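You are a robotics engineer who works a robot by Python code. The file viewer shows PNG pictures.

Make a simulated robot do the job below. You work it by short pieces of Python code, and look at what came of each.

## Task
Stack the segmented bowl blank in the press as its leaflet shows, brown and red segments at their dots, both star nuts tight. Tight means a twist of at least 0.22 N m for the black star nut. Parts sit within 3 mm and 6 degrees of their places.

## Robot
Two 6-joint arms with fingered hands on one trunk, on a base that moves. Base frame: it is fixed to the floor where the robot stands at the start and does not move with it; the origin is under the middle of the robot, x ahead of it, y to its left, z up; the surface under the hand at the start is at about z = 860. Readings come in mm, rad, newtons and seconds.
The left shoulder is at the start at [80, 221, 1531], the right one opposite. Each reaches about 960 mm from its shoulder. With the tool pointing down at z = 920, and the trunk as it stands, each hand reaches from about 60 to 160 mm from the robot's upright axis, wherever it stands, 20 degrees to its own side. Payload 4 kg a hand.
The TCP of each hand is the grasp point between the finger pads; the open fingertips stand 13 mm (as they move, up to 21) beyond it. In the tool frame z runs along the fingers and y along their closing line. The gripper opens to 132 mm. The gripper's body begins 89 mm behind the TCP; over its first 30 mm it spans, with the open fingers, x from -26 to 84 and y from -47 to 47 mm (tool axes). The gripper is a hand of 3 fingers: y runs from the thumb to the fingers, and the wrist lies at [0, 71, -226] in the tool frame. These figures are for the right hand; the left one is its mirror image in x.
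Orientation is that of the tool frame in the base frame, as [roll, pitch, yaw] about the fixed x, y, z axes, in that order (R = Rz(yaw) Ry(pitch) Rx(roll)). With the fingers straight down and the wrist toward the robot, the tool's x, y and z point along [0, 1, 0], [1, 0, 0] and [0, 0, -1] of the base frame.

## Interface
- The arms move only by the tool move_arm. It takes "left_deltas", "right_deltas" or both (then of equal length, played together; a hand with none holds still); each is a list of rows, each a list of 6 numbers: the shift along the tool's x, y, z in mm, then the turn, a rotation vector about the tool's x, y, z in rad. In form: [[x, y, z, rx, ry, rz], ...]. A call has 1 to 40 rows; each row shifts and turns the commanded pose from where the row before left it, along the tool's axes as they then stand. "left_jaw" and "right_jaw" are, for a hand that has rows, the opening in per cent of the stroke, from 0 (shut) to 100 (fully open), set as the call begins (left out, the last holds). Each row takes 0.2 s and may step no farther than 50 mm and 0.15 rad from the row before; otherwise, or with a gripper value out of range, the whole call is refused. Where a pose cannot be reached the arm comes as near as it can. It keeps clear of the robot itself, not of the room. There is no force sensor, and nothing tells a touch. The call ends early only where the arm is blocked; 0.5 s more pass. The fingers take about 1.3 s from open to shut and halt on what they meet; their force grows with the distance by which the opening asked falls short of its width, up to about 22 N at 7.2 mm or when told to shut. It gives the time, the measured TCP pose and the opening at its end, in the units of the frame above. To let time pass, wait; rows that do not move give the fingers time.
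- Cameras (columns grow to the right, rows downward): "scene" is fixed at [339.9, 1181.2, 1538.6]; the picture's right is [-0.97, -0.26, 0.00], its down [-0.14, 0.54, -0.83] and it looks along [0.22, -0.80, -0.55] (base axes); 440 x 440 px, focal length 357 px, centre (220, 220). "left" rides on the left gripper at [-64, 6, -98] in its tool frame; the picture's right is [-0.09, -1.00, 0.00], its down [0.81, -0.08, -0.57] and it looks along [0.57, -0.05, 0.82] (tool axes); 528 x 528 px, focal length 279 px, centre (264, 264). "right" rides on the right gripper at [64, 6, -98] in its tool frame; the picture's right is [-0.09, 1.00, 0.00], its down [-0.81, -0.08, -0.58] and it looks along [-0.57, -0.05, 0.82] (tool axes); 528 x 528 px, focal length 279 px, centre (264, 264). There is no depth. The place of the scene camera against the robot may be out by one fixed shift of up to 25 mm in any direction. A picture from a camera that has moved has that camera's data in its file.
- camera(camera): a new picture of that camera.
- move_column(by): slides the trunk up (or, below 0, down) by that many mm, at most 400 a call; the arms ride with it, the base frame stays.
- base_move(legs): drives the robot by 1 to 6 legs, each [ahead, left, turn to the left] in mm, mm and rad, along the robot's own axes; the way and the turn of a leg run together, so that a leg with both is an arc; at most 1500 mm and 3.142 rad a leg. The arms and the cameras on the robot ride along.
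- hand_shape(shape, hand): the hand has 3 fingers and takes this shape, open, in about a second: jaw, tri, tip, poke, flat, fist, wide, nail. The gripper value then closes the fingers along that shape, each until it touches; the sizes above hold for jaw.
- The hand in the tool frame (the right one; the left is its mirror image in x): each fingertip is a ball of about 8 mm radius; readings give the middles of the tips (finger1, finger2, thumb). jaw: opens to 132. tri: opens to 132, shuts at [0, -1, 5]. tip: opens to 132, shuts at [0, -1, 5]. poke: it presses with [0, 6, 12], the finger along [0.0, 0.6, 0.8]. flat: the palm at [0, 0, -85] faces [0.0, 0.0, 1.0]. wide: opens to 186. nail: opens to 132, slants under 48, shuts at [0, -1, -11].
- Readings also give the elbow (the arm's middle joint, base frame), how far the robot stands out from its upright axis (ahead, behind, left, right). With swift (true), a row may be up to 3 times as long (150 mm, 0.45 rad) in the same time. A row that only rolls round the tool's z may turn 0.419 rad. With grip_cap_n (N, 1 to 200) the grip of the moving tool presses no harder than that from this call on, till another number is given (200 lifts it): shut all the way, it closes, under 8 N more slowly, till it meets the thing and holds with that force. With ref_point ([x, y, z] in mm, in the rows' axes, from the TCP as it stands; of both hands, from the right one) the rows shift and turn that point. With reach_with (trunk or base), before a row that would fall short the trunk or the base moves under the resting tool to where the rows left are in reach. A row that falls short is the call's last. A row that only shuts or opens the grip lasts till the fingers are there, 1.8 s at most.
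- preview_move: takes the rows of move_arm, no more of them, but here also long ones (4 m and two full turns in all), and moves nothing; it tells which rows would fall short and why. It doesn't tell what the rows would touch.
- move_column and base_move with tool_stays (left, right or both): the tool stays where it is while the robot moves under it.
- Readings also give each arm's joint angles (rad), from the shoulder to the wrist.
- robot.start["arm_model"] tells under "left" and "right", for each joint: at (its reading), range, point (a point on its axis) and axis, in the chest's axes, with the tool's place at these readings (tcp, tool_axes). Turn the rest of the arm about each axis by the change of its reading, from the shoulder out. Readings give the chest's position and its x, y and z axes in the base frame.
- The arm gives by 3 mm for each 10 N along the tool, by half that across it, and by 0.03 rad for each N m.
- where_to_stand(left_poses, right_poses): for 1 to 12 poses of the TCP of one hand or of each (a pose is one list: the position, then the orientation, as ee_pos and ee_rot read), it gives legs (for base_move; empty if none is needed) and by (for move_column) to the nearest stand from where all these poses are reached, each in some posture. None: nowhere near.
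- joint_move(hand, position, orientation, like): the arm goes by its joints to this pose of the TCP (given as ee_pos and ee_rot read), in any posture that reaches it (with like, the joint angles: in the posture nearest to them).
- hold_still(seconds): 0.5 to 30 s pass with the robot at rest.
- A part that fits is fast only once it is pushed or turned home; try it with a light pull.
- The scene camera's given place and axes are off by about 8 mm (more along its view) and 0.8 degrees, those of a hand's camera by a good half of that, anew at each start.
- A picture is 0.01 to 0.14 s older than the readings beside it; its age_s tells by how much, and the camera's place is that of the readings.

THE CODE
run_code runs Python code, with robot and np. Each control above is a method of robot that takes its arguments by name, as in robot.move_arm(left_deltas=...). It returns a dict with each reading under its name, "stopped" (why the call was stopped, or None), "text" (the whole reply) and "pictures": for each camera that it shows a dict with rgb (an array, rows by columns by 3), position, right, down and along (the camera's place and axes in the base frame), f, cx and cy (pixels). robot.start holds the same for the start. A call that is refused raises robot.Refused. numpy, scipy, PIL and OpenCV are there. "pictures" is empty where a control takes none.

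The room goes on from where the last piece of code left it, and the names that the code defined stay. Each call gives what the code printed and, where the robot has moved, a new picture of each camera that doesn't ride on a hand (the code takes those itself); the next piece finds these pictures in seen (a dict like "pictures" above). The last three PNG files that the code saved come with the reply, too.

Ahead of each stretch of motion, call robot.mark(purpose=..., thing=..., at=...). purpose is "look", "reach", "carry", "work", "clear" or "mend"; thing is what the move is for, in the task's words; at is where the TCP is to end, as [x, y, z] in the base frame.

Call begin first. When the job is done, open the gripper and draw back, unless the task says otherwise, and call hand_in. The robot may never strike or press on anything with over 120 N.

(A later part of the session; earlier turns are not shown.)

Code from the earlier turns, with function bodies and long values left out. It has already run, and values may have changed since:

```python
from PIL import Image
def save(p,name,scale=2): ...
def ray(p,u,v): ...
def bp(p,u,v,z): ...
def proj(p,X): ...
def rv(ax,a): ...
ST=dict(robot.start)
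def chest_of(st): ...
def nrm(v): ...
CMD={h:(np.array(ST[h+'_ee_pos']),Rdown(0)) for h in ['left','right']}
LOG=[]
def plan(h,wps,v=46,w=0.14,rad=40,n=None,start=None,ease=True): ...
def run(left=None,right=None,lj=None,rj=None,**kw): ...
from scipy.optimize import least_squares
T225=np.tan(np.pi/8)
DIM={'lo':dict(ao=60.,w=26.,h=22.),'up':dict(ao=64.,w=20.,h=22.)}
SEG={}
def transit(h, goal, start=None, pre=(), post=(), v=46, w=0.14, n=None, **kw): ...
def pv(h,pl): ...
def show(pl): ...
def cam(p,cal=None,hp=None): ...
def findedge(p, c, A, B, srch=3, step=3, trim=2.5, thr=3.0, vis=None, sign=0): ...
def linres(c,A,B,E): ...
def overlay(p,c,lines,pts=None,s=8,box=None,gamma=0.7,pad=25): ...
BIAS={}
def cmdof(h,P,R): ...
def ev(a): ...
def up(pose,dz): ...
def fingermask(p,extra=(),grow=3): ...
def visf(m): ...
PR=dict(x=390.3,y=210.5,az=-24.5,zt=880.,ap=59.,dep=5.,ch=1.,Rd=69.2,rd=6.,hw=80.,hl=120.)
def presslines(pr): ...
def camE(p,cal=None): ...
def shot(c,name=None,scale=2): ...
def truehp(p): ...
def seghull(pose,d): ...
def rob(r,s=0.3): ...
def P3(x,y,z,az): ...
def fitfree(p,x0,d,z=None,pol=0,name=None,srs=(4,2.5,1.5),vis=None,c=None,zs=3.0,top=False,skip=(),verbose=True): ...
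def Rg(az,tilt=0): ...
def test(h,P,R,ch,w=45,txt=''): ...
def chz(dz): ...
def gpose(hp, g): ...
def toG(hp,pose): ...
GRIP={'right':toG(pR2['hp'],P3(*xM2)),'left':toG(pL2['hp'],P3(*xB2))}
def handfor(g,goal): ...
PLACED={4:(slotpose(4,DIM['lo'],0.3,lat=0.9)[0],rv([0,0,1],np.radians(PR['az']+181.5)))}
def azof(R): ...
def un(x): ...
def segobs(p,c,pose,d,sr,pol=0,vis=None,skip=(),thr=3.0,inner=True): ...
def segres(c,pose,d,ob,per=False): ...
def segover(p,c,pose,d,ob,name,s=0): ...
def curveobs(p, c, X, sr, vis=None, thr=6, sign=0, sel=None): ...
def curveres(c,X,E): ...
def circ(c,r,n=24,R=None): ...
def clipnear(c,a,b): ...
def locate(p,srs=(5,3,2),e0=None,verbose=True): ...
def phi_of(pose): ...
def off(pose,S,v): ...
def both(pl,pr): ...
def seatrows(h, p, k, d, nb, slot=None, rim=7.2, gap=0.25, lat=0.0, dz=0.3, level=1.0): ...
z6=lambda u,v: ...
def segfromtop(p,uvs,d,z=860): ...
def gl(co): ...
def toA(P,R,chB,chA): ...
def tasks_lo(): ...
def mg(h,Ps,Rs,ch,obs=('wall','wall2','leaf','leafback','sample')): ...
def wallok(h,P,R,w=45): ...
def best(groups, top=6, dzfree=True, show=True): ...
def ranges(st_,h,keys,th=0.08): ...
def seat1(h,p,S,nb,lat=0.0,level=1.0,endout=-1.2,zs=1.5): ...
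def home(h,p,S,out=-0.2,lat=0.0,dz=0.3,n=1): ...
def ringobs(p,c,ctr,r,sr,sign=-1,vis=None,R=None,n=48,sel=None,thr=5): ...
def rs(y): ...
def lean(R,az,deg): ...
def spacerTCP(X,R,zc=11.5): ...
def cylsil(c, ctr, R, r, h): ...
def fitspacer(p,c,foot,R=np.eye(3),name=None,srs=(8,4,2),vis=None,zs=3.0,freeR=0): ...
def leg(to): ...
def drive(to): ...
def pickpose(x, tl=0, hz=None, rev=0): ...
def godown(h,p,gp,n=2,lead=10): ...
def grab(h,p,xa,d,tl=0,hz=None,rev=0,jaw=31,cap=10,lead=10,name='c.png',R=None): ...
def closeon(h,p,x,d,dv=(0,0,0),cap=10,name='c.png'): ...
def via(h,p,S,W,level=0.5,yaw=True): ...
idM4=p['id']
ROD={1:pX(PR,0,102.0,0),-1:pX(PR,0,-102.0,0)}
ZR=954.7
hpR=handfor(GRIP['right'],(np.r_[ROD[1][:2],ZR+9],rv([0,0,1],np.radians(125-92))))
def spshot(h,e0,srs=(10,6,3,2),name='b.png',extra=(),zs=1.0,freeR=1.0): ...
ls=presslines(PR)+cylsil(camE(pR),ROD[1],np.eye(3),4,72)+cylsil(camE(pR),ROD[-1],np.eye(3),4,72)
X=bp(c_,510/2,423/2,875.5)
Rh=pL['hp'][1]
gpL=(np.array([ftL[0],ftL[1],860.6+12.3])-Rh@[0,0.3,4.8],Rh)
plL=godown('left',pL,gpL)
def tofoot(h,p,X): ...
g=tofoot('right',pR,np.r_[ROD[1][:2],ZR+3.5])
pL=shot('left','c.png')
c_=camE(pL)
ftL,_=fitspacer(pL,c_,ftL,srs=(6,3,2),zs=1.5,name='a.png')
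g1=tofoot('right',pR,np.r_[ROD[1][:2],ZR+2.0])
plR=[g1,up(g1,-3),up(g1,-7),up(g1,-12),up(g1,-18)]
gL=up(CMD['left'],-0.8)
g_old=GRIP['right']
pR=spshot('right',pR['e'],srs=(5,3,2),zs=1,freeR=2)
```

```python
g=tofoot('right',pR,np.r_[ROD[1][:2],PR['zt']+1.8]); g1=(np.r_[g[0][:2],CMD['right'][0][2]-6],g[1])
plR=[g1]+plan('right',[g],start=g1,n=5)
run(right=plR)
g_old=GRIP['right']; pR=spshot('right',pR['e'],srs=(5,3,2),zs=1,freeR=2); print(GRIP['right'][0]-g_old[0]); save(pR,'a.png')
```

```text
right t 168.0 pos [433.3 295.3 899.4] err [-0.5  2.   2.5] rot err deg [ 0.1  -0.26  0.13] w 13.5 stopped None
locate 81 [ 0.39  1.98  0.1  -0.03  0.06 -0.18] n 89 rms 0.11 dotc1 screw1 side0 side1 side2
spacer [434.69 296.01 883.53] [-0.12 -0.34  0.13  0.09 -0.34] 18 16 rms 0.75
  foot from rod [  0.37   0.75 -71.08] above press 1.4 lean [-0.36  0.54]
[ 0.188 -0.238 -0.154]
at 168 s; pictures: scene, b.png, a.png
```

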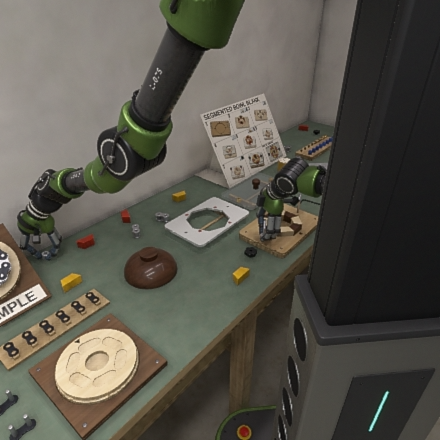

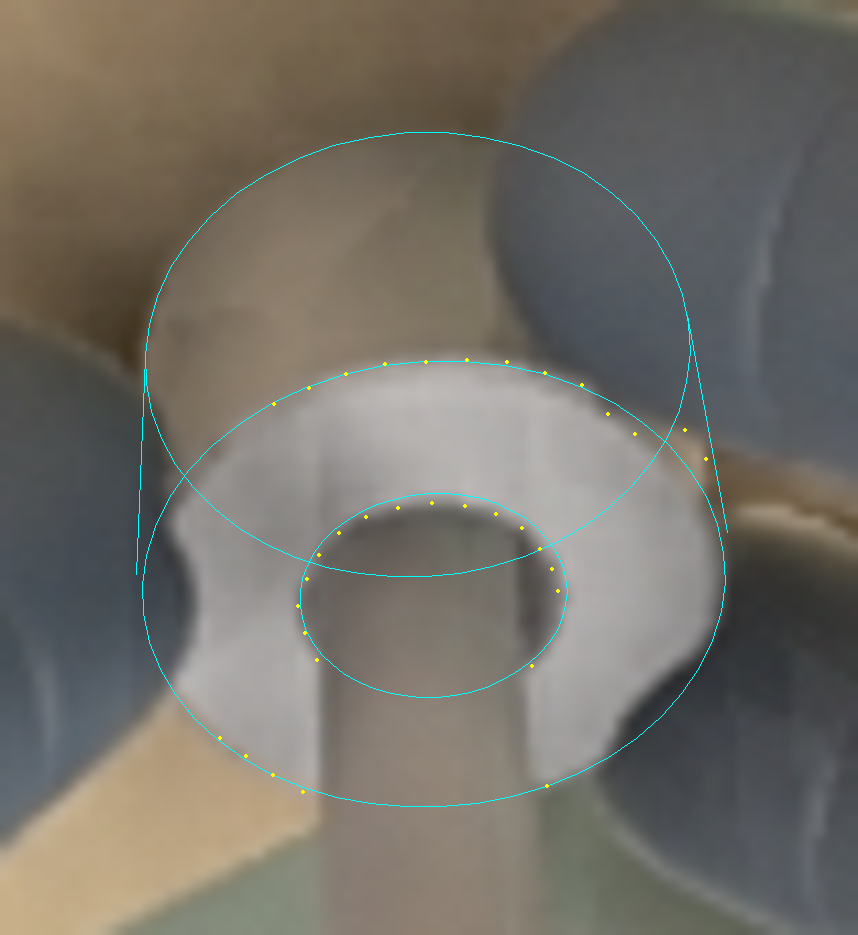

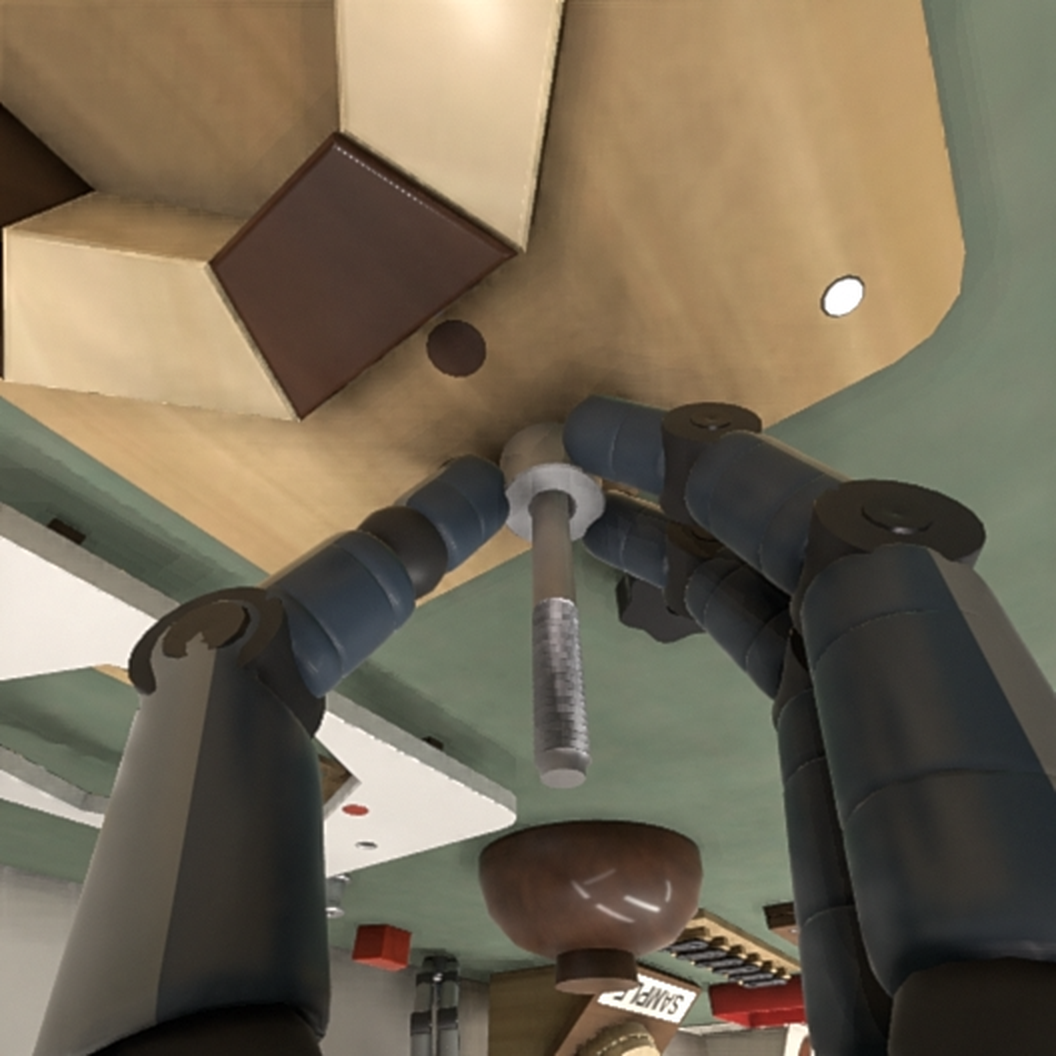

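```python
def tri(obs):
    A=[];b=[]
    for i,(u,v) in obs:
        c=camE(LOG[i]); r=nrm(ray(c,u/2,v/2)); M=np.eye(3)-np.outer(r,r); A.append(M); b.append(M@c['position'])
    X=np.linalg.lstsq(np.vstack(A),np.concatenate(b),rcond=None)[0]
    return X,[np.linalg.norm(proj(camE(LOG[i]),X)[0]-np.array(uv)/2).round(1) for i,uv in obs]
print(tri([(76,(384,659)),(80,(383,695)),(81,(355,810))]))
print(tri([(76,(392,700)),(80,(390,735)),(81,(366,845))]))
print(tri([(76,(20,478)),(38,(647,912)),(39,(636,911)),(40,(660,909))]))
print(tri([(76,(69,556)),(80,(44,593)),(38,(705,953)),(39,(694,952))]))
print(tri([(76,(285,516)),(80,(275,552)),(51,(22,272))]))
# which pictures show the plate
for i,q in enumerate(LOG):
    if q['cam']!='scene' and 'hp' in q:
        uv,zz=proj(camE(q),np.array([625,238,884.]))
        if zz>0 and 0<uv[0]<528 and 0<uv[1]<470: print(i,q['cam'],uv.round(),zz.round(),'e' if 'ob' in q else '')
```

```text
Traceback (most recent call last):
  File "code141", line 7, in <module>
    print(tri([(76,(384,659)),(80,(383,695)),(81,(355,810))]))
          ~~~^^^^^^^^^^^^^^^^^^^^^^^^^^^^^^^^^^^^^^^^^^^^^^^^
  File "code141", line 4, in tri
    c=camE(LOG[i]); r=nrm(ray(c,u/2,v/2)); M=np.eye(3)-np.outer(r,r); A.append(M); b.append(M@c['position'])
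                                             ~~~~~~~~~^~~~~~~~~~~~~~
ValueError: operands could not be broadcast together with shapes (3,3) (6,6)
at 168 s; pictures: none, as the robot has not moved
```

```python
def tri(obs):
    A=[];b=[]
    for i,(u,v) in obs:
        c=camE(LOG[i]); r=nrm(ray(c,u/2,v/2)[1]); M=np.eye(3)-np.outer(r,r); A.append(M); b.append(M@c['position'])
    X=np.linalg.lstsq(np.vstack(A),np.concatenate(b),rcond=None)[0]
    return X.round(1),[float(np.linalg.norm(proj(camE(LOG[i]),X)[0]-np.array(uv)/2).round(1)) for i,uv in obs]
print(tri([(76,(384,659)),(80,(383,695)),(81,(355,810))]))
print(tri([(76,(392,700)),(80,(390,735)),(81,(366,845))]))
print(tri([(76,(20,478)),(38,(647,912)),(39,(636,911)),(40,(660,909))]))
print(tri([(76,(69,556)),(80,(44,593)),(38,(705,953)),(39,(694,952))]))
print(tri([(76,(285,516)),(80,(275,552)),(51,(22,272))]))
for i,q in enumerate(LOG):
    if q['cam']!='scene' and 'hp' in q:
        uv,zz=proj(camE(q),np.array([625,238,884.]))
        if zz>0 and 0<uv[0]<528 and 0<uv[1]<470: print(i,q['cam'],uv.round(),zz.round(),'e' if 'ob' in q else '')
```

```text
(array([630.4, 316.9, 890.4]), [0.0, 0.1, 0.1])
(array([666.6, 334.4, 891.2]), [0.5, 0.2, 0.3])
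(array([585.4, 150.5, 889.1]), [0.6, 0.6, 0.2, 0.4])
(array([624.1, 168.5, 890.3]), [0.5, 0.5, 0.6, 0.1])
(array([553.1, 245.8, 889.9]), [0.3, 0.2, 0.8])
26 right [287. 431.] 266.0 e
27 right [288. 455.] 256.0 e
32 left [424. 421.] 264.0 e
33 left [441. 467.] 238.0 e
35 left [434. 469.] 240.0 e
37 left [433. 470.] 243.0 
38 left [434. 469.] 240.0 e
39 left [428. 469.] 242.0 e
40 left [443. 468.] 237.0 e
41 left [445. 468.] 237.0 e
76 right [119. 298.] 277.0 e
78 right [119. 301.] 272.0 e
80 right [113. 316.] 259.0 e
81 right [ 83. 374.] 217.0 e
at 168 s; pictures: none, as the robot has not moved
```

```python
PL=dict(x=626.,y=242.5,z=890.,az=-23.8,hw=84.,hl=124.,ap=65.5,Rd=74.,rd=5.,rh=4.6,t=8.,rc=12.)
def plpose(pl): return np.array([pl['x'],pl['y'],pl['z']]),rv([0,0,1],np.radians(pl['az']))
def plfeat(pl,pose=None):
    # features of the plate: lines and circles in the world; pose origin = middle of the top face
    P,R=pose or plpose(pl); W=lambda X:P+np.array(X,float)@R.T; L={};C={}
    hw,hl,rc=pl['hw'],pl['hl'],pl['rc']+2
    for nm,z in (('t',0),('b',-pl['t'])):
        L[nm+'0']=W([(hw,-hl+rc,z),(hw,hl-rc,z)]); L[nm+'1']=W([(hw-rc,hl,z),(-hw+rc,hl,z)]); L[nm+'2']=W([(-hw,hl-rc,z),(-hw,-hl+rc,z)]); L[nm+'3']=W([(-hw+rc,-hl,z),(hw-rc,-hl,z)])
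        for k in range(8):
            a=22.5+45*k; m=ev(a)*pl['ap']+[0,0,z]; t=ev(a+90)*(pl['ap']*T225-1.5); L['o'+nm+str(k)]=W([m-t,m+t])
    for k in range(4): C['d%d'%k]=circ(W(ev(22.5+90*k)*pl['Rd']),pl['rd'],24,R)
    for s_ in (1,-1): C['h%d'%s_]=circ(W([0,102*s_,0]),pl['rh'],24,R)
    return L,C
def pllines(pl,pose=None):
    L,C=plfeat(pl,pose); return list(L.values())+[np.vstack([X,X[:1]]) for X in C.values()]
def sheet(ims,name,sz=600,nc=2):
    im=Image.new('RGB',(sz*nc,sz*((len(ims)+nc-1)//nc)))
    for j,x_ in enumerate(ims): x_=x_.copy(); k=sz/max(x_.size); im.paste(x_.resize((int(x_.size[0]*k),int(x_.size[1]*k))),(sz*(j%nc),sz*(j//nc)))
    im.save(name)
overlay(LOG[76],camE(LOG[76]),pllines(PL),s=4,box=(0,140,280,400)).save('a.png')
overlay(LOG[26],camE(LOG[26]),pllines(PL),s=4,box=(130,330,430,490)).save('b.png')
overlay(LOG[81],camE(LOG[81]),pllines(PL),s=4,box=(0,230,280,460)).save('c.png')
```

```text
at 168 s; pictures: a.png, b.png, c.png
```

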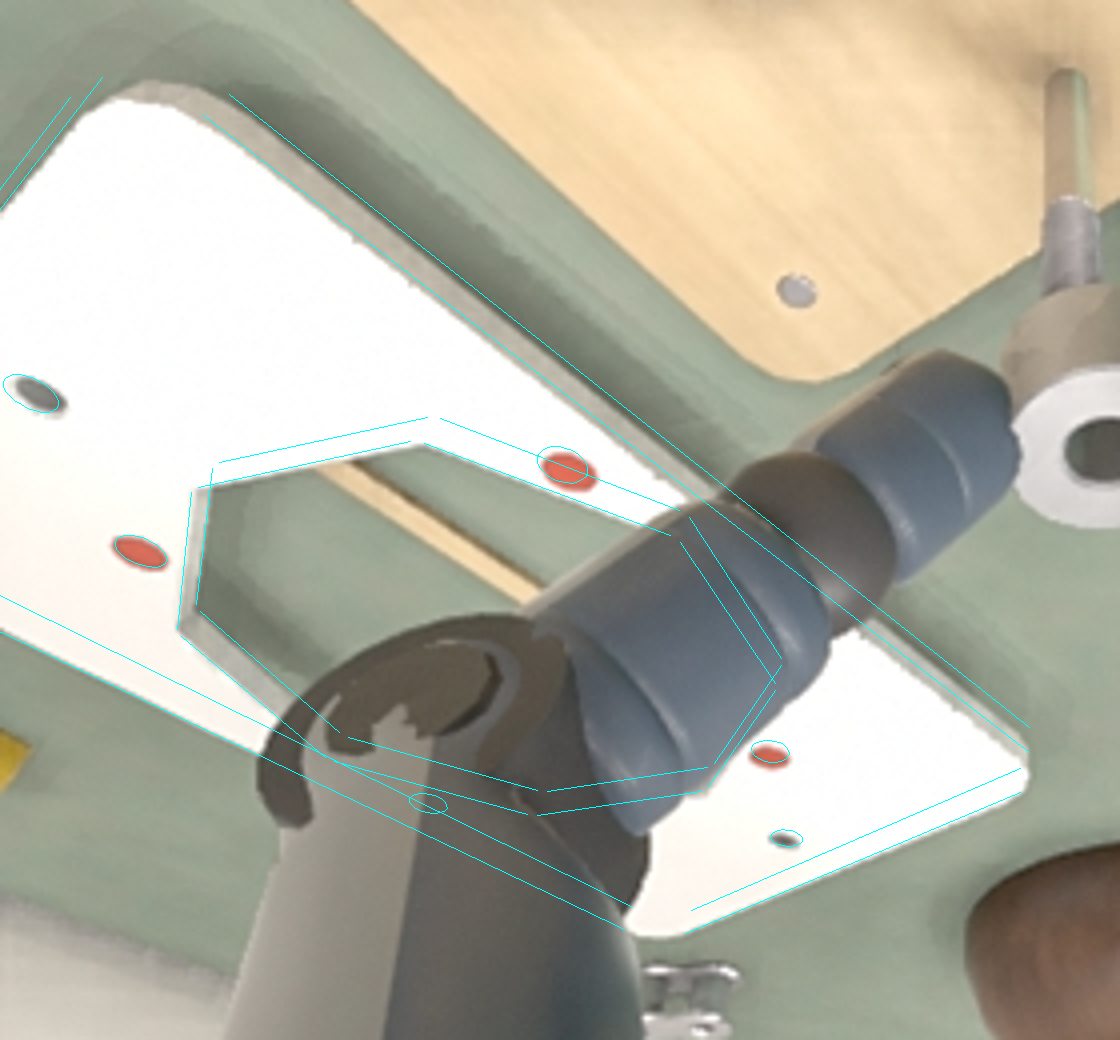

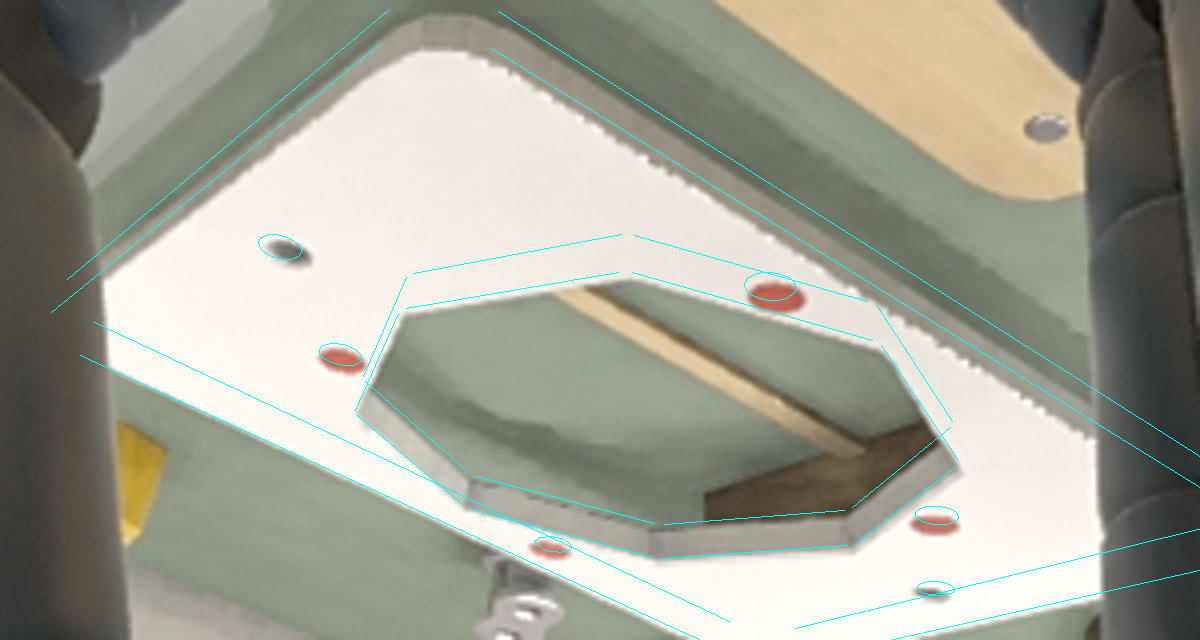

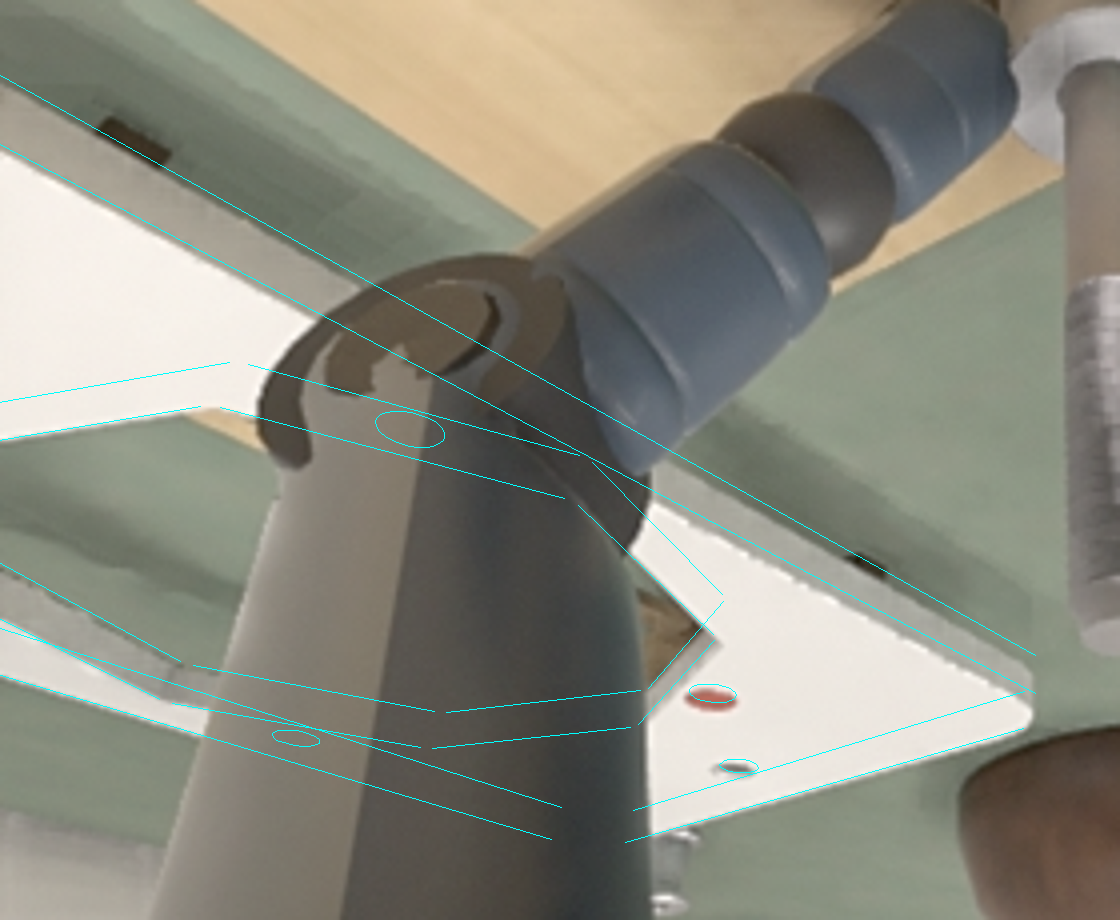

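```python
for q in LOG[:45]:
    if q['cam']=='right' and 'ob' in q and not q.get('fix'): q['e']=q['e']+np.r_[q['hp'][1][:,0]*2.0,0,0,0]; q['fix']=1
def plobs(p,c,pl,pose=None,sr=3,vis=None,bottom=True,holes=True,skip=()):
    L,C=plfeat(pl,pose); P,R=pose or plpose(pl); ob=[]; cp=R.T@(c['position']-P)
    for k,(A,B) in L.items():
        if k in skip: continue
        A,B=clipnear(c,A,B) if proj(c,np.array([A,B]))[1].min()<25 and proj(c,np.array([A,B]))[1].max()>30 else (A,B)
        o=k[0]=='o'; j=int(k[-1]); nn=-ev(22.5+45*j) if o else ev(90*j); facing=(cp-R.T@(A-P))@nn
        isb=k[-2]=='b'
        if isb and (not bottom or facing/np.linalg.norm(cp-R.T@(A-P))<0.25): continue
        (a_,b_),zz=proj(c,np.array([A,B]))
        if zz.min()<20: continue
        t=b_-a_; m=(A+B)/2; o2=proj(c,m+(R@nn if not isb else -R[:,2]))[0]-proj(c,m)[0]; so=np.sign(np.array([-t[1],t[0]])@o2)
        E=findedge(p,c,A,B,sr,4,trim=2,vis=vis,sign=-so,thr=4)
        if len(E)>=3: ob.append((k,E,A,B))
    for k,X in C.items():
        if k in skip or (k[0]=='h' and not holes): continue
        E=curveobs(p,c,X,min(sr,3),vis,6,1)
        if len(E)>=16: ob.append((k,E,None,None))
    return ob
def plres(c,pl,pose,ob,per=False):
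    L,C=plfeat(pl,pose); r={}
    for k,E,A,B in ob:
        if k in L:
            A,B=L[k]
            if proj(c,np.array([A,B]))[1].min()<25: A,B=clipnear(c,A,B)
            r[k]=linres(c,A,B,E)
        else: r[k]=curveres(c,C[k],E)*0.6
    if per: return {k:(round(float(np.median(v)),2),len(v)) for k,v in r.items()}
    return np.concatenate(list(r.values())) if r else np.zeros(0)
ids=[76,80,81,26,27,51,38,40,63]; keys=['x','y','z','az','hw','hl','ap','Rd','rd','rh','t']
for i in ids: LOG[i]['fm']=fingermask(LOG[i],grow=3)
for sr in (4,2.5,2):
    obs_={i:plobs(LOG[i],camE(LOG[i]),PL,None,sr,visf(LOG[i]['fm'])) for i in ids}; cs={i:camE(LOG[i]) for i in ids}
    s_=least_squares(lambda y:np.concatenate([rob(plres(cs[i],{**PL,**dict(zip(keys,y))},None,obs_[i]),0.4) for i in ids]),[PL[k] for k in keys]); PL.update(zip(keys,s_.x))
    print({k:round(float(v),2) for k,v in PL.items()})
for i in ids: print(i,plres(cs[i],PL,None,obs_[i],True))
overlay(LOG[76],camE(LOG[76]),pllines(PL),s=4,box=(0,140,280,400)).save('a.png')
overlay(LOG[40],camE(LOG[40]),pllines(PL),s=4,box=(270,370,528,480)).save('b.png')
```

```text
{'x': 626.89, 'y': 243.13, 'z': 890.36, 'az': -24.59, 'hw': 82.66, 'hl': 123.55, 'ap': 66.0, 'Rd': 74.2, 'rd': 5.07, 'rh': 3.83, 't': 7.82, 'rc': 12.0}
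{'x': 627.9, 'y': 243.21, 'z': 889.85, 'az': -24.71, 'hw': 82.65, 'hl': 123.91, 'ap': 66.24, 'Rd': 74.6, 'rd': 5.37, 'rh': 3.99, 't': 7.98, 'rc': 12.0}
{'x': 627.95, 'y': 243.19, 'z': 889.84, 'az': -24.71, 'hw': 82.69, 'hl': 123.91, 'ap': 66.26, 'Rd': 74.48, 'rd': 5.22, 'rh': 4.03, 't': 7.98, 'rc': 12.0}
76 {'t0': (0.12, 19), 't1': (-0.18, 16), 't2': (0.21, 45), 't3': (0.06, 6), 'ot4': (0.21, 9), 'ot5': (0.1, 13), 'ot6': (-0.37, 8), 'ot7': (-0.8, 8), 'b2': (0.05, 45), 'ob7': (0.16, 9), 'd2': (-0.03, 24), 'd3': (0.03, 24), 'h1': (0.04, 19), 'h-1': (0.26, 20)}
80 {'t0': (0.38, 17), 't1': (-0.01, 16), 't2': (0.01, 48), 'ot4': (0.15, 7), 'ot5': (0.2, 14), 'ot6': (-0.51, 8), 'ot7': (-0.72, 12), 'b2': (0.01, 47), 'ob7': (0.41, 8), 'd3': (0.05, 24)}
81 {'t0': (0.65, 9), 't1': (0.16, 15), 't2': (-0.02, 40), 'ot5': (0.43, 12), 'ot7': (-0.77, 9), 'b2': (-0.09, 43), 'ob7': (0.96, 11)}
26 {'t0': (0.16, 10), 't2': (0.01, 36), 't3': (-0.02, 12), 'ot2': (-0.9, 3), 'ot3': (0.08, 8), 'ot4': (0.14, 15), 'ot5': (0.09, 13), 'ot6': (-0.25, 6), 'ot7': (-0.97, 7), 'b2': (0.07, 35), 'b3': (0.15, 13), 'ob0': (0.33, 4), 'ob2': (-0.5, 6), 'ob7': (0.07, 8), 'd2': (0.03, 24), 'd3': (-0.07, 24), 'h-1': (0.19, 24)}
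27 {'t2': (0.01, 35), 't3': (-0.17, 10), 'ot4': (-0.22, 16), 'ot5': (-0.26, 14), 'ot6': (-0.39, 5), 'b2': (0.0, 35), 'b3': (0.04, 11), 'd2': (0.07, 24), 'd3': (-0.09, 24), 'h-1': (-0.12, 24)}
51 {'t2': (-0.1, 54)}
38 {'t2': (0.41, 6), 't3': (-0.24, 11), 'ot3': (0.71, 4), 'b2': (0.29, 7)}
40 {'t2': (0.3, 7), 't3': (-0.23, 12), 'ot3': (0.61, 5), 'b2': (0.15, 9)}
63 {'t2': (-0.15, 8), 't3': (0.17, 22), 'b2': (-0.18, 10)}
at 168 s; pictures: a.png, b.png
```

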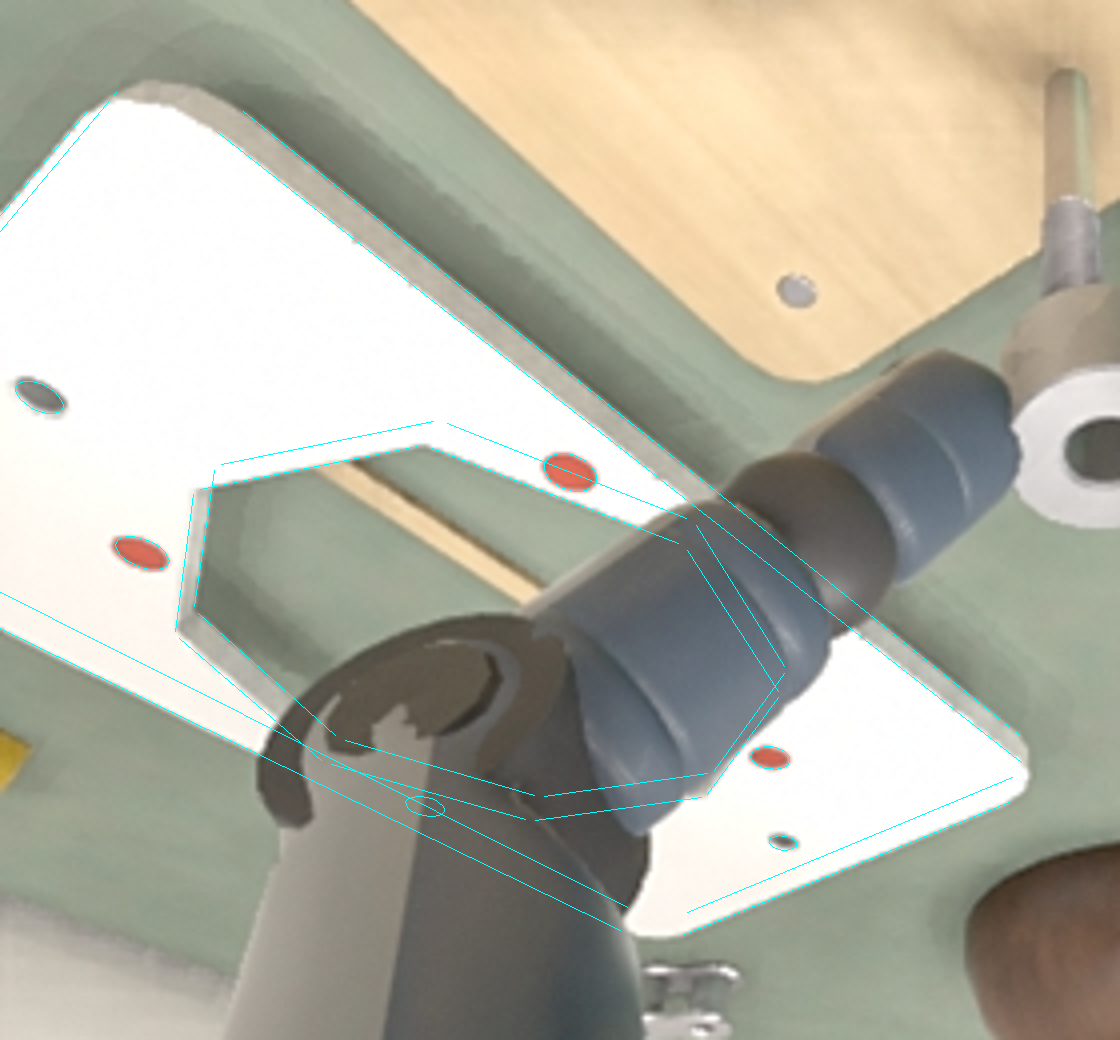

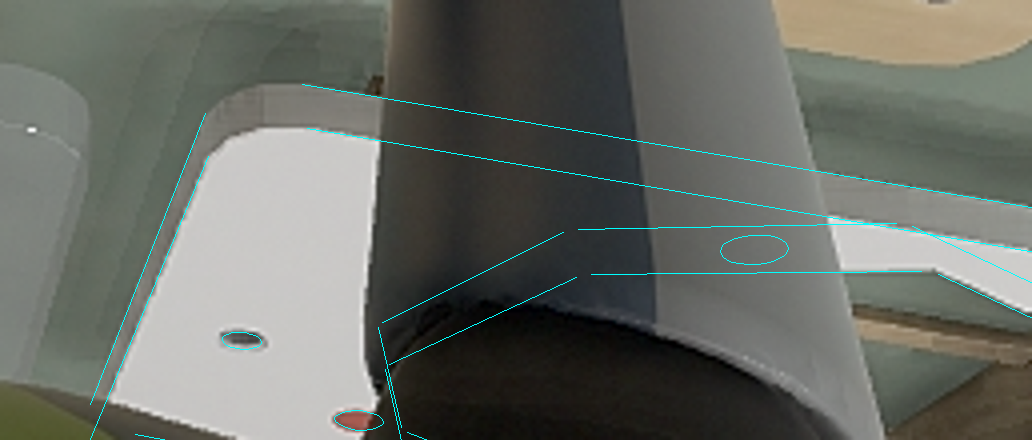

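```python
q=LOG[idM4]; c_=camE(q)
for nm,uvs in (('Y4',((610,82),(766,150),(881,27))),('R4',((0,330),(97,366),(130,457),(0,407)))):
    T_=np.array([bp(c_,u/2,v/2,884.3) for u,v in uvs]); print(nm,T_.round(1),np.linalg.norm(np.diff(T_,axis=0),axis=1).round(1))
du=dict(ao=64.4,w=24.0,h=24.5,r=1.3)
def fitdim(items,d0,keys=('ao','w','h')):
    d_=dict(d0); xs=[np.array(x,float) for i,x,v in items]
    for sr in (5,3,2):
        ob=[segobs(LOG[i],camE(LOG[i]),P3(*x),d_,sr,0,v) for (i,_,v),x in zip(items,xs)]
        def res(y):
            dd={**d_,**dict(zip(keys,y))}; X=y[len(keys):].reshape(-1,4)
            return np.concatenate([np.r_[rob(segres(camE(LOG[i]),P3(*x),dd,o))*0.35,(x[2]-860.7)/0.6] for (i,_,v),x,o in zip(items,X,ob)])
        y=least_squares(res,np.r_[[d_[k] for k in keys],np.concatenate(xs)]).x; d_.update(zip(keys,y)); xs=list(y[len(keys):].reshape(-1,4))
    print({k:round(float(v),2) for k,v in d_.items()},np.array(xs).round(1)); return d_,xs,ob
T_=np.array([bp(c_,u/2,v/2,884.3) for u,v in ((610,82),(766,150),(881,27))]); t_=nrm(T_[1]-T_[0]); o_=np.array([t_[1],-t_[0],0]); o_*=np.sign(o_@(T_[2]-T_[0]))
y4=np.r_[((T_[0]+T_[1])/2+o_*12)[:2],860.7,np.degrees(np.arctan2(o_[1],o_[0]))]
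T_=np.array([bp(c_,u/2,v/2,884.3) for u,v in ((0,330),(97,366),(130,457))]); t_=nrm(T_[1]-T_[0]); o_=np.array([t_[1],-t_[0],0]); o_*=np.sign(o_@(T_[2]-T_[0]))
r4=np.r_[(T_[1]-t_*16.7+o_*12)[:2],860.7,np.degrees(np.arctan2(o_[1],o_[0]))]; print(y4,r4)
vm=visf(fingermask(q,grow=2))
dd,xs,ob=fitdim([(idM4,y4,vm),(idM4,r4,vm)],du)
segover(q,c_,P3(*xs[0]),dd,ob[0],'a.png'); segover(q,c_,P3(*xs[1]),dd,ob[1],'b.png')
```

```text
Y4 [[902.4 592.9 884.3]
 [914.7 624.8 884.3]
 [896.8 642.2 884.3]] [34.2 24.9]
R4 [[942.1 448.9 884.3]
 [951.7 467.8 884.3]
 [976.9 464.5 884.3]
 [961.1 437.5 884.3]] [21.2 25.4 31.3]
[897.312 613.131 860.7   158.965] [954.884 447.512 860.7   -26.916]
{'ao': 67.1, 'w': 23.78, 'h': 24.73, 'r': 1.3} [[896.1 613.9 860.6 158.5]
 [953.2 446.6 860.8 -29.4]]
at 168 s; pictures: a.png, b.png
```

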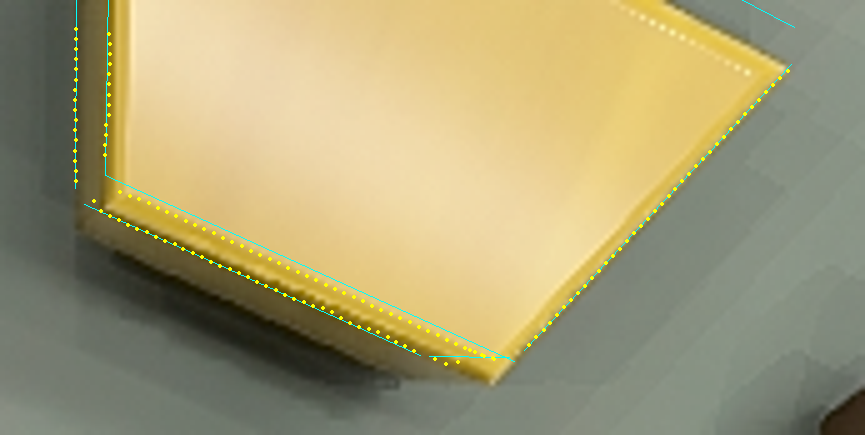

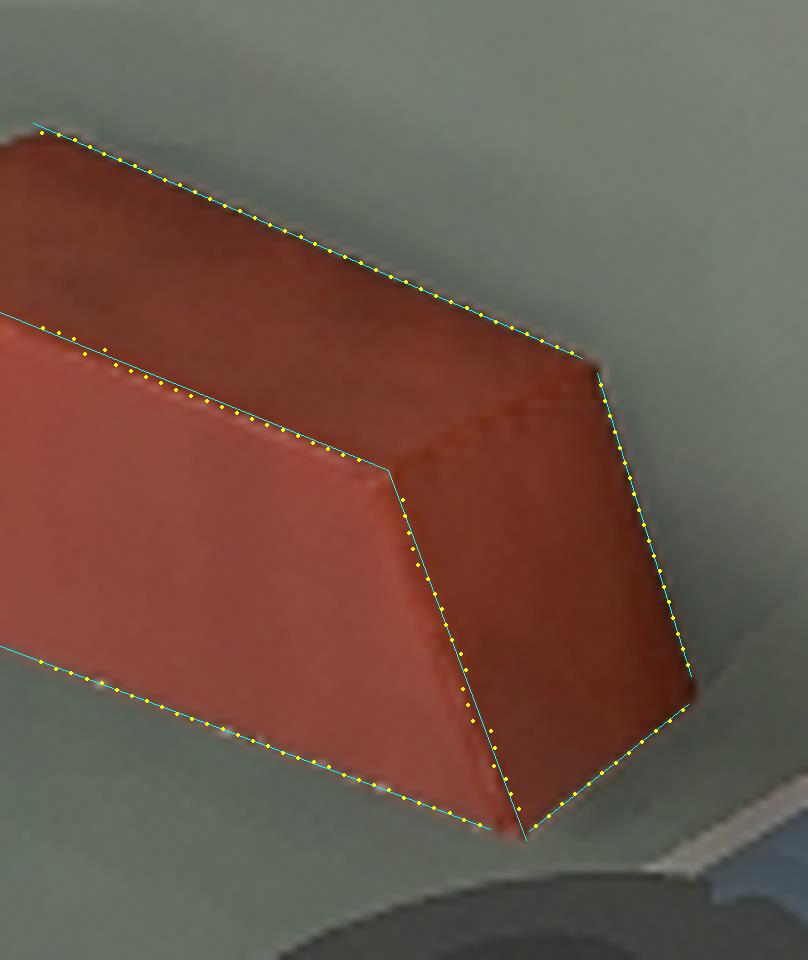

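```python
DIM['up']=du=dict(ao=65.2,w=23.8,h=24.7,r=1.3)
SEG['Y4']=np.array([897,613.5,158.5]); SEG['R4']=np.array([953.5,447,-29.4])
def upose(k,gap=0.0,ap=66.0):
    a=PR['az']+22.5+45*k; return np.r_[PR['x'],PR['y'],PR['zt']-PR['dep']+DIM['lo']['h']]+ev(a)*(ap-gap-DIM['up']['w']/2),rv([0,0,1],np.radians(a))
ch=chest_of(ST)
def rng(h,Ps,R,dzs=(5,-50,-100,-150)): return [round(float(mg(h,Ps,[R]*len(Ps),chz(dz)).min()),2) for dz in dzs]
for k in ['R3','R4','Y2','Y3','Y4']:
    s=SEG[k]
    for h in ('left','right'):
        for rev in (0,180):
            for tl in (0,):
                R=Rg(s[2]+rev,tl); r_=rng(h,[[s[0],s[1],883],[s[0],s[1],912]],R)
                if max(r_)>0: print(k,h,rev,tl,r_,'room',round(wallok(h,[s[0],s[1],883],R,40)))
for k in range(8):
    U=upose(k); print('u%d'%k,*[f"{h[0]}{rev}:{rng(h,[U[0]+[0,0,23],U[0]+[0,0,60]],Rg(phi_of(U)+rev),(5,-50,-100))}" for h in ('left','right') for rev in (0,180)])
for a_ in (155.3,-24.7): print('plate',a_,[ (h,rng(h,[[628,243,873],[628,243,910],[392,205,888],[392,205,960]],Rg(a_))) for h in ('left','right')])
```

```text
R3 left 0 0 [-0.59, -0.03, 0.45, 0.36] room 6
R3 left 180 0 [-0.83, -0.28, 0.18, 0.23] room -32
R4 left 180 0 [0.02, -0.0, -0.02, -0.03] room 23
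Y2 left 180 0 [-0.47, 0.1, 0.44, 0.38] room 39
Y3 left 0 0 [0.64, 0.5, 0.35, 0.21] room 118
Y3 left 180 0 [0.12, -0.02, -0.14, -0.26] room 115
Y3 right 0 0 [0.44, 0.37, 0.32, 0.27] room 118
Y4 left 0 0 [0.29, 0.24, 0.2, 0.17] room 37
u0 l0:[0.36, 0.24, 0.13] l180:[0.35, 0.22, 0.12] r0:[0.01, -0.16, -0.29] r180:[0.71, 0.62, 0.56]
u1 l0:[0.83, 0.7, 0.58] l180:[-0.07, -0.22, -0.34] r0:[0.24, 0.11, 0.0] r180:[0.48, 0.35, 0.25]
u2 l0:[0.08, 0.06, 0.04] l180:[-0.21, -0.38, -0.52] r0:[0.69, 0.56, 0.44] r180:[0.01, -0.12, -0.23]
u3 l0:[0.67, 0.54, 0.43] l180:[0.05, -0.09, -0.2] r0:[0.03, 0.01, -0.01] r180:[-0.23, -0.4, -0.54]
u4 l0:[0.25, 0.11, 0.0] l180:[0.51, 0.39, 0.28] r0:[0.81, 0.68, 0.55] r180:[-0.07, -0.22, -0.34]
u5 l0:[-0.04, -0.13, -0.27] l180:[0.68, 0.59, 0.53] r0:[0.33, 0.2, 0.1] r180:[0.36, 0.24, 0.13]
u6 l0:[-0.3, -0.17, -0.34] l180:[0.04, 0.02, -0.0] r0:[0.04, -0.11, -0.24] r180:[0.84, 0.71, 0.58]
u7 l0:[0.09, -0.08, -0.2] l180:[0.83, 0.7, 0.58] r0:[-0.07, -0.22, -0.38] r180:[-0.01, -0.03, -0.04]
plate 155.3 [('left', [0.51, 0.39, 0.28, 0.18]), ('right', [-0.38, -0.14, -0.14, -0.14])]
plate -24.7 [('left', [0.13, -0.04, -0.17, -0.3]), ('right', [-2.24, -1.73, -1.31, -0.93])]
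at 168 s; pictures: none, as the robot has not moved
```

```python
R0_=CMD['right']; robot.mark(purpose='clear',thing='spacer',at=[float(x) for x in R0_[0]+[0,0,80]])
run(right=[up(R0_,-0.7)]*2,rj=24)
R0_=CMD['right']; s=SEG['Y3']; BIAS['right']=(np.array([0.5,-2.0,-3.0]),np.eye(3))
gp=pickpose([s[0],s[1],861,s[2]],0); hov=cmdof('right',*up(gp,34))
pl=transit('right',hov,pre=[up(R0_,40),up(R0_,76)],width=36,floor=888,gap=10,up1=20,N=8); show(pl)
if pv('right',pl):
    robot.mark(purpose='reach',thing='yellow segment',at=[float(x) for x in gp[0]])
    run(right=pl,rj=27)
    p=shot('right','a.png')
```

```text
right t 169.6 pos [432.7 294.7 897.9] err [-1.1  1.4  1.7] rot err deg [ 0.07 -0.21  0.19] w 33.6 stopped None
right clear {'rod1': 10, 'floor': 14} margin 0.42 self 75.0 tilt 7.0 zmax 972.0 len 183.0 180.0
[434. 293. 918.] az 125 tilt 7
[434. 293. 963.] az 125 tilt 7
[442. 326. 964.] az 130 tilt 6
[452. 368. 952.] az 137 tilt 4
[460. 410. 941.] az 143 tilt 3
[468. 450. 926.] az 150 tilt 1
[469. 460. 916.] az 154 tilt 0
every row is in reach
right t 171.5 pos [469.9 461.3 919.1] err [0.4 1.3 3.6] rot err deg [-0.12  0.29  0.29] w 37.0 stopped None
at 171 s; pictures: scene, a.png
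```

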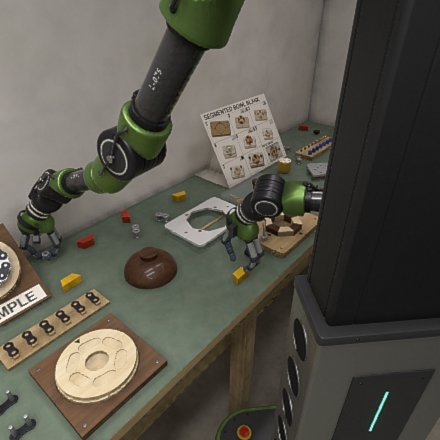

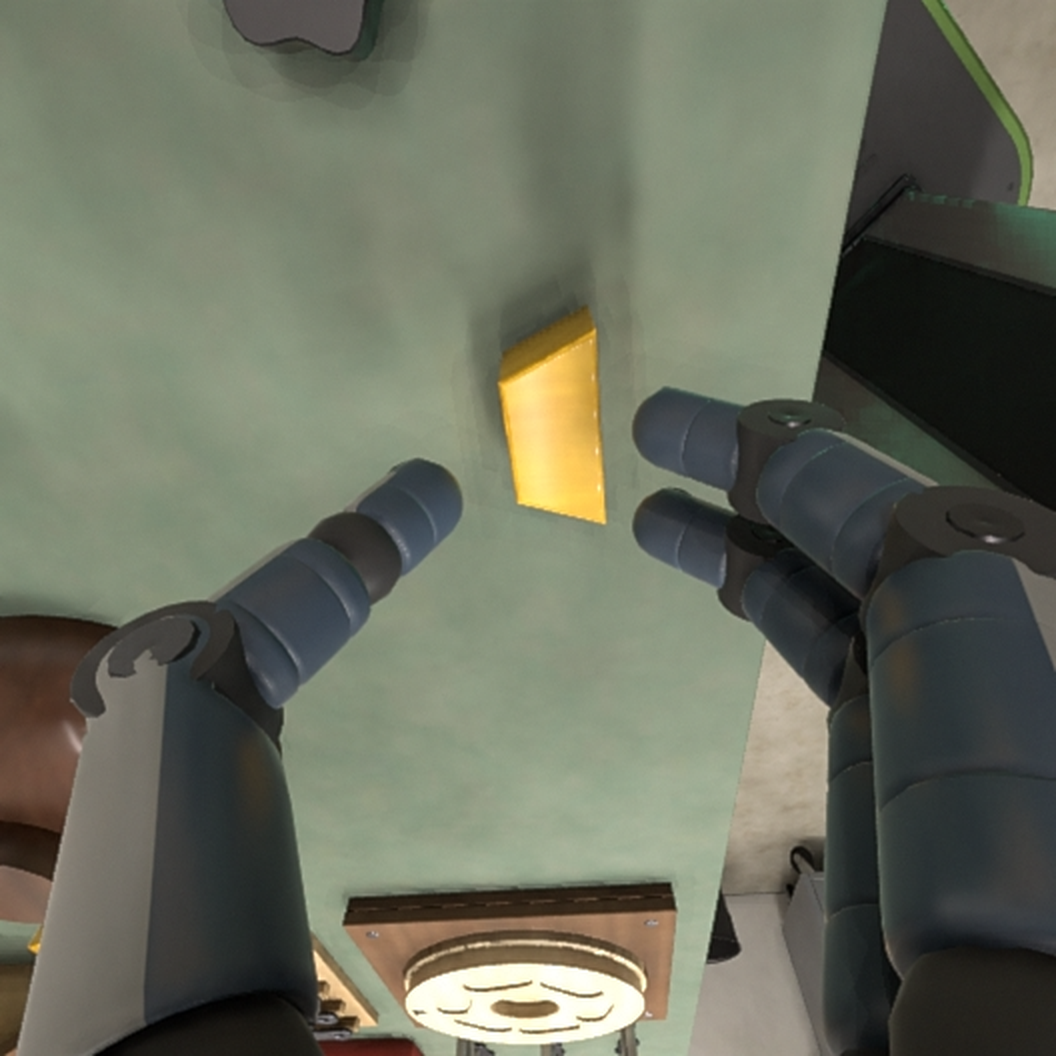

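```python
vm=visf(fingermask(p,grow=1)); xa=segfromtop(p,np.array([(597,330),(605,523),(518,503),(500,384)])/2,du); print(xa)
xa=fitfree(p,xa,du,860,vis=vm,srs=(3,2,1.5),zs=1.0); i1=p['id']; x1=xa.copy()
gp=pickpose(xa,0,23.8); run(right=godown('right',p,gp),rj=29)
p=shot('right'); vm2=visf(fingermask(p,grow=1)); xa=fitfree(p,xa[[0,1,3]],du,860,vis=vm2,srs=(5,3,1.5),zs=1.0)
dd,xs,ob=fitdim([(i1,x1,vm),(p['id'],xa,vm2)],du)
segover(p,camE(p),P3(*xs[1]),dd,ob[1],'b.png'); print(toG(p['hp'],P3(*xs[1]))[0],azof(p['hp'][1][None])-xs[1][3])
```

```text
[470.258 463.838 156.397]
seg [470.4  463.79 860.25 156.04] {'45': (0.06, 44), 'i56': (-0.42, 18), '67': (0.16, 28), '47': (0.08, 19), '12': (-0.01, 21), 'v2': (-0.04, 6), 'v1': (-0.22, 6)}
right t 173.1 pos [470.2 466.  883.8] err [0.6 2.7 1.4] rot err deg [ 0.11 -0.02  0.1 ] w 39.4 stopped None
seg [470.55 463.77 861.26 155.99] {'45': (-0.03, 53), 'i56': (0.09, 32), '67': (0.04, 33), '47': (-0.01, 24), '12': (-0.01, 26), 'v2': (0.21, 10), 'v1': (-0.26, 8)}
{'ao': 64.64, 'w': 23.76, 'h': 25.29, 'r': 1.3} [[470.3 463.5 860.4 156.1]
 [470.5 463.6 861.1 156.1]]
[ 1.662 -0.76  23.48 ] [-0.153]
at 173 s; pictures: scene, b.png
```

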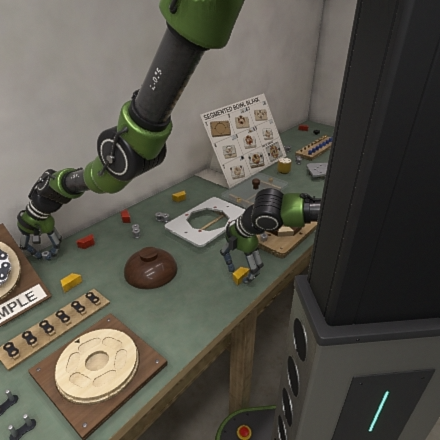

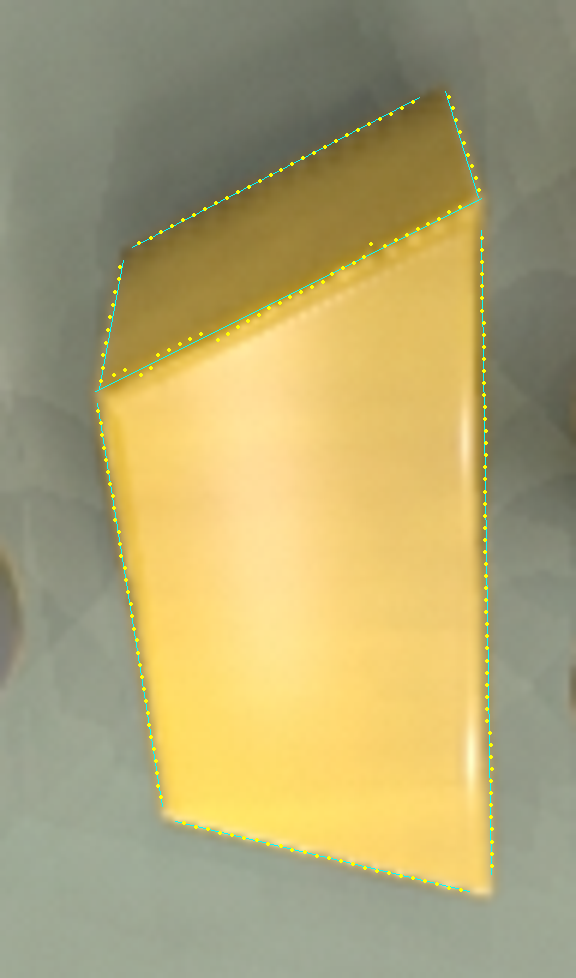

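```python
du.update(ao=65.0,w=23.9,h=24.6)
p=closeon('right',p,xs[1],du,name='b.png')
pL=shot('left'); hp=pL['hp']; ft,Rs=fitspacer(pL,cam(pL),hp[0]+hp[1]@[0,0.3,4.8]-[0,0,11.3],srs=(5,3,2),vis=visf(fingermask(pL,grow=0)),zs=1,name='c.png'); GRIP['left']=toG(hp,(ft,Rs)); azL=azof(hp[1][None])[0]; print(GRIP['left'][0],azL)
ch=chest_of(ST)
for a_ in (110,120,130,140):
    for z in (0,82):
        test('left',*handfor(GRIP['left'],(ROD[-1]+[0,0,z],rv([0,0,1],np.radians(a_-azL)))),ch,30 if z==0 else 14,f'{a_} {z}')
for P_ in ([60,130,990],[100,150,990],[20,170,990]):
    for a_ in (20,43,60): test('right',P_,Rg(a_),ch,24,f'{P_} {a_}')
```

```text
right t 174.8 pos [470.2 466.  883.7] err [0.6 2.7 1.3] rot err deg [ 0.11 -0.02  0.1 ] w 21.9 stopped None
grip change [-0.69  0.14  1.4   0.33  0.59  1.55] {'45': (-0.04, 53), 'i56': (-0.17, 33), '67': (-0.21, 30), '47': (-0.15, 25), '12': (0.09, 27), 'v2': (0.67, 10), 'v1': (0.24, 9)}
[ 1.89 -1.63 22.09]
spacer [1038.63  533.53  860.38] [ 0.11 -0.97 -0.03  0.   -0.  ] 20 24 rms 0.29
[-0.196  1.537 16.106] -147.7738483869407
110 0 left margin 0.8 q [-0.64  0.34 -0.    0.97 -0.57 -0.69 -2.16] self 173.0 {'rod2': 7, 'press': 0, 'ring': -4}
110 82 left margin 0.66 q [-0.64  0.28 -0.    1.31 -0.45 -0.93 -2.34] self 156.0 {'rod2': 14}
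120 0 left margin 0.71 q [-0.67  0.36 -0.    0.94 -0.7  -0.8  -1.92] self 176.0 {'rod2': 7, 'press': 0, 'ring': 1}
120 82 left margin 0.88 q [-0.67  0.3  -0.    1.28 -0.57 -1.03 -2.12] self 159.0 {'rod2': 14}
130 0 left margin 0.59 q [-0.69  0.4  -0.    0.88 -0.78 -0.92 -1.71] self 183.0 {'rod2': 7, 'press': 0, 'ring': 7}
130 82 left margin 0.88 q [-0.69  0.33 -0.    1.24 -0.66 -1.13 -1.93] self 164.0 {'rod2': 14}
140 0 left margin 0.45 q [-0.71  0.45 -0.    0.8  -0.82 -1.03 -1.53] self 193.0 {'rod2': 7, 'press': 0, 'ring': 13}
140 82 left margin 0.77 q [-0.71  0.36 -0.    1.18 -0.73 -1.24 -1.76] self 172.0 {'rod2': 14}
[60, 130, 990] 20 right margin 0.43 q [ 0.18 -0.07  0.    1.77 -0.69 -1.58 -1.78] self 89.0 {}
[60, 130, 990] 43 right margin 0.68 q [ 0.21 -0.13  0.    1.84 -0.58 -1.32 -2.12] self 65.0 {}
[60, 130, 990] 60 right margin 0.57 q [ 0.25 -0.18  0.    1.88 -0.43 -1.15 -2.43] self 51.0 {}
[100, 150, 990] 20 right margin 0.35 q [ 0.05 -0.09  0.    1.8  -0.7  -1.66 -1.68] self 80.0 {}
[100, 150, 990] 43 right margin 0.61 q [ 0.07 -0.16  0.    1.87 -0.62 -1.4  -2.01] self 58.0 {}
[100, 150, 990] 60 right margin 0.66 q [ 0.11 -0.21  0.    1.91 -0.5  -1.21 -2.3 ] self 43.0 {}
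[20, 170, 990] 20 right margin 0.49 q [ 0.28 -0.19  0.    1.89 -0.67 -1.51 -1.85] self 47.0 {}
[20, 170, 990] 43 right margin 0.62 q [ 0.32 -0.25  0.    1.95 -0.54 -1.25 -2.22] self 24.0 {}
[20, 170, 990] 60 right margin 0.45 q [ 0.38 -0.29  0.    1.98 -0.36 -1.09 -2.56] self 10.0 {}
at 175 s; pictures: scene, b.png, c.png
```

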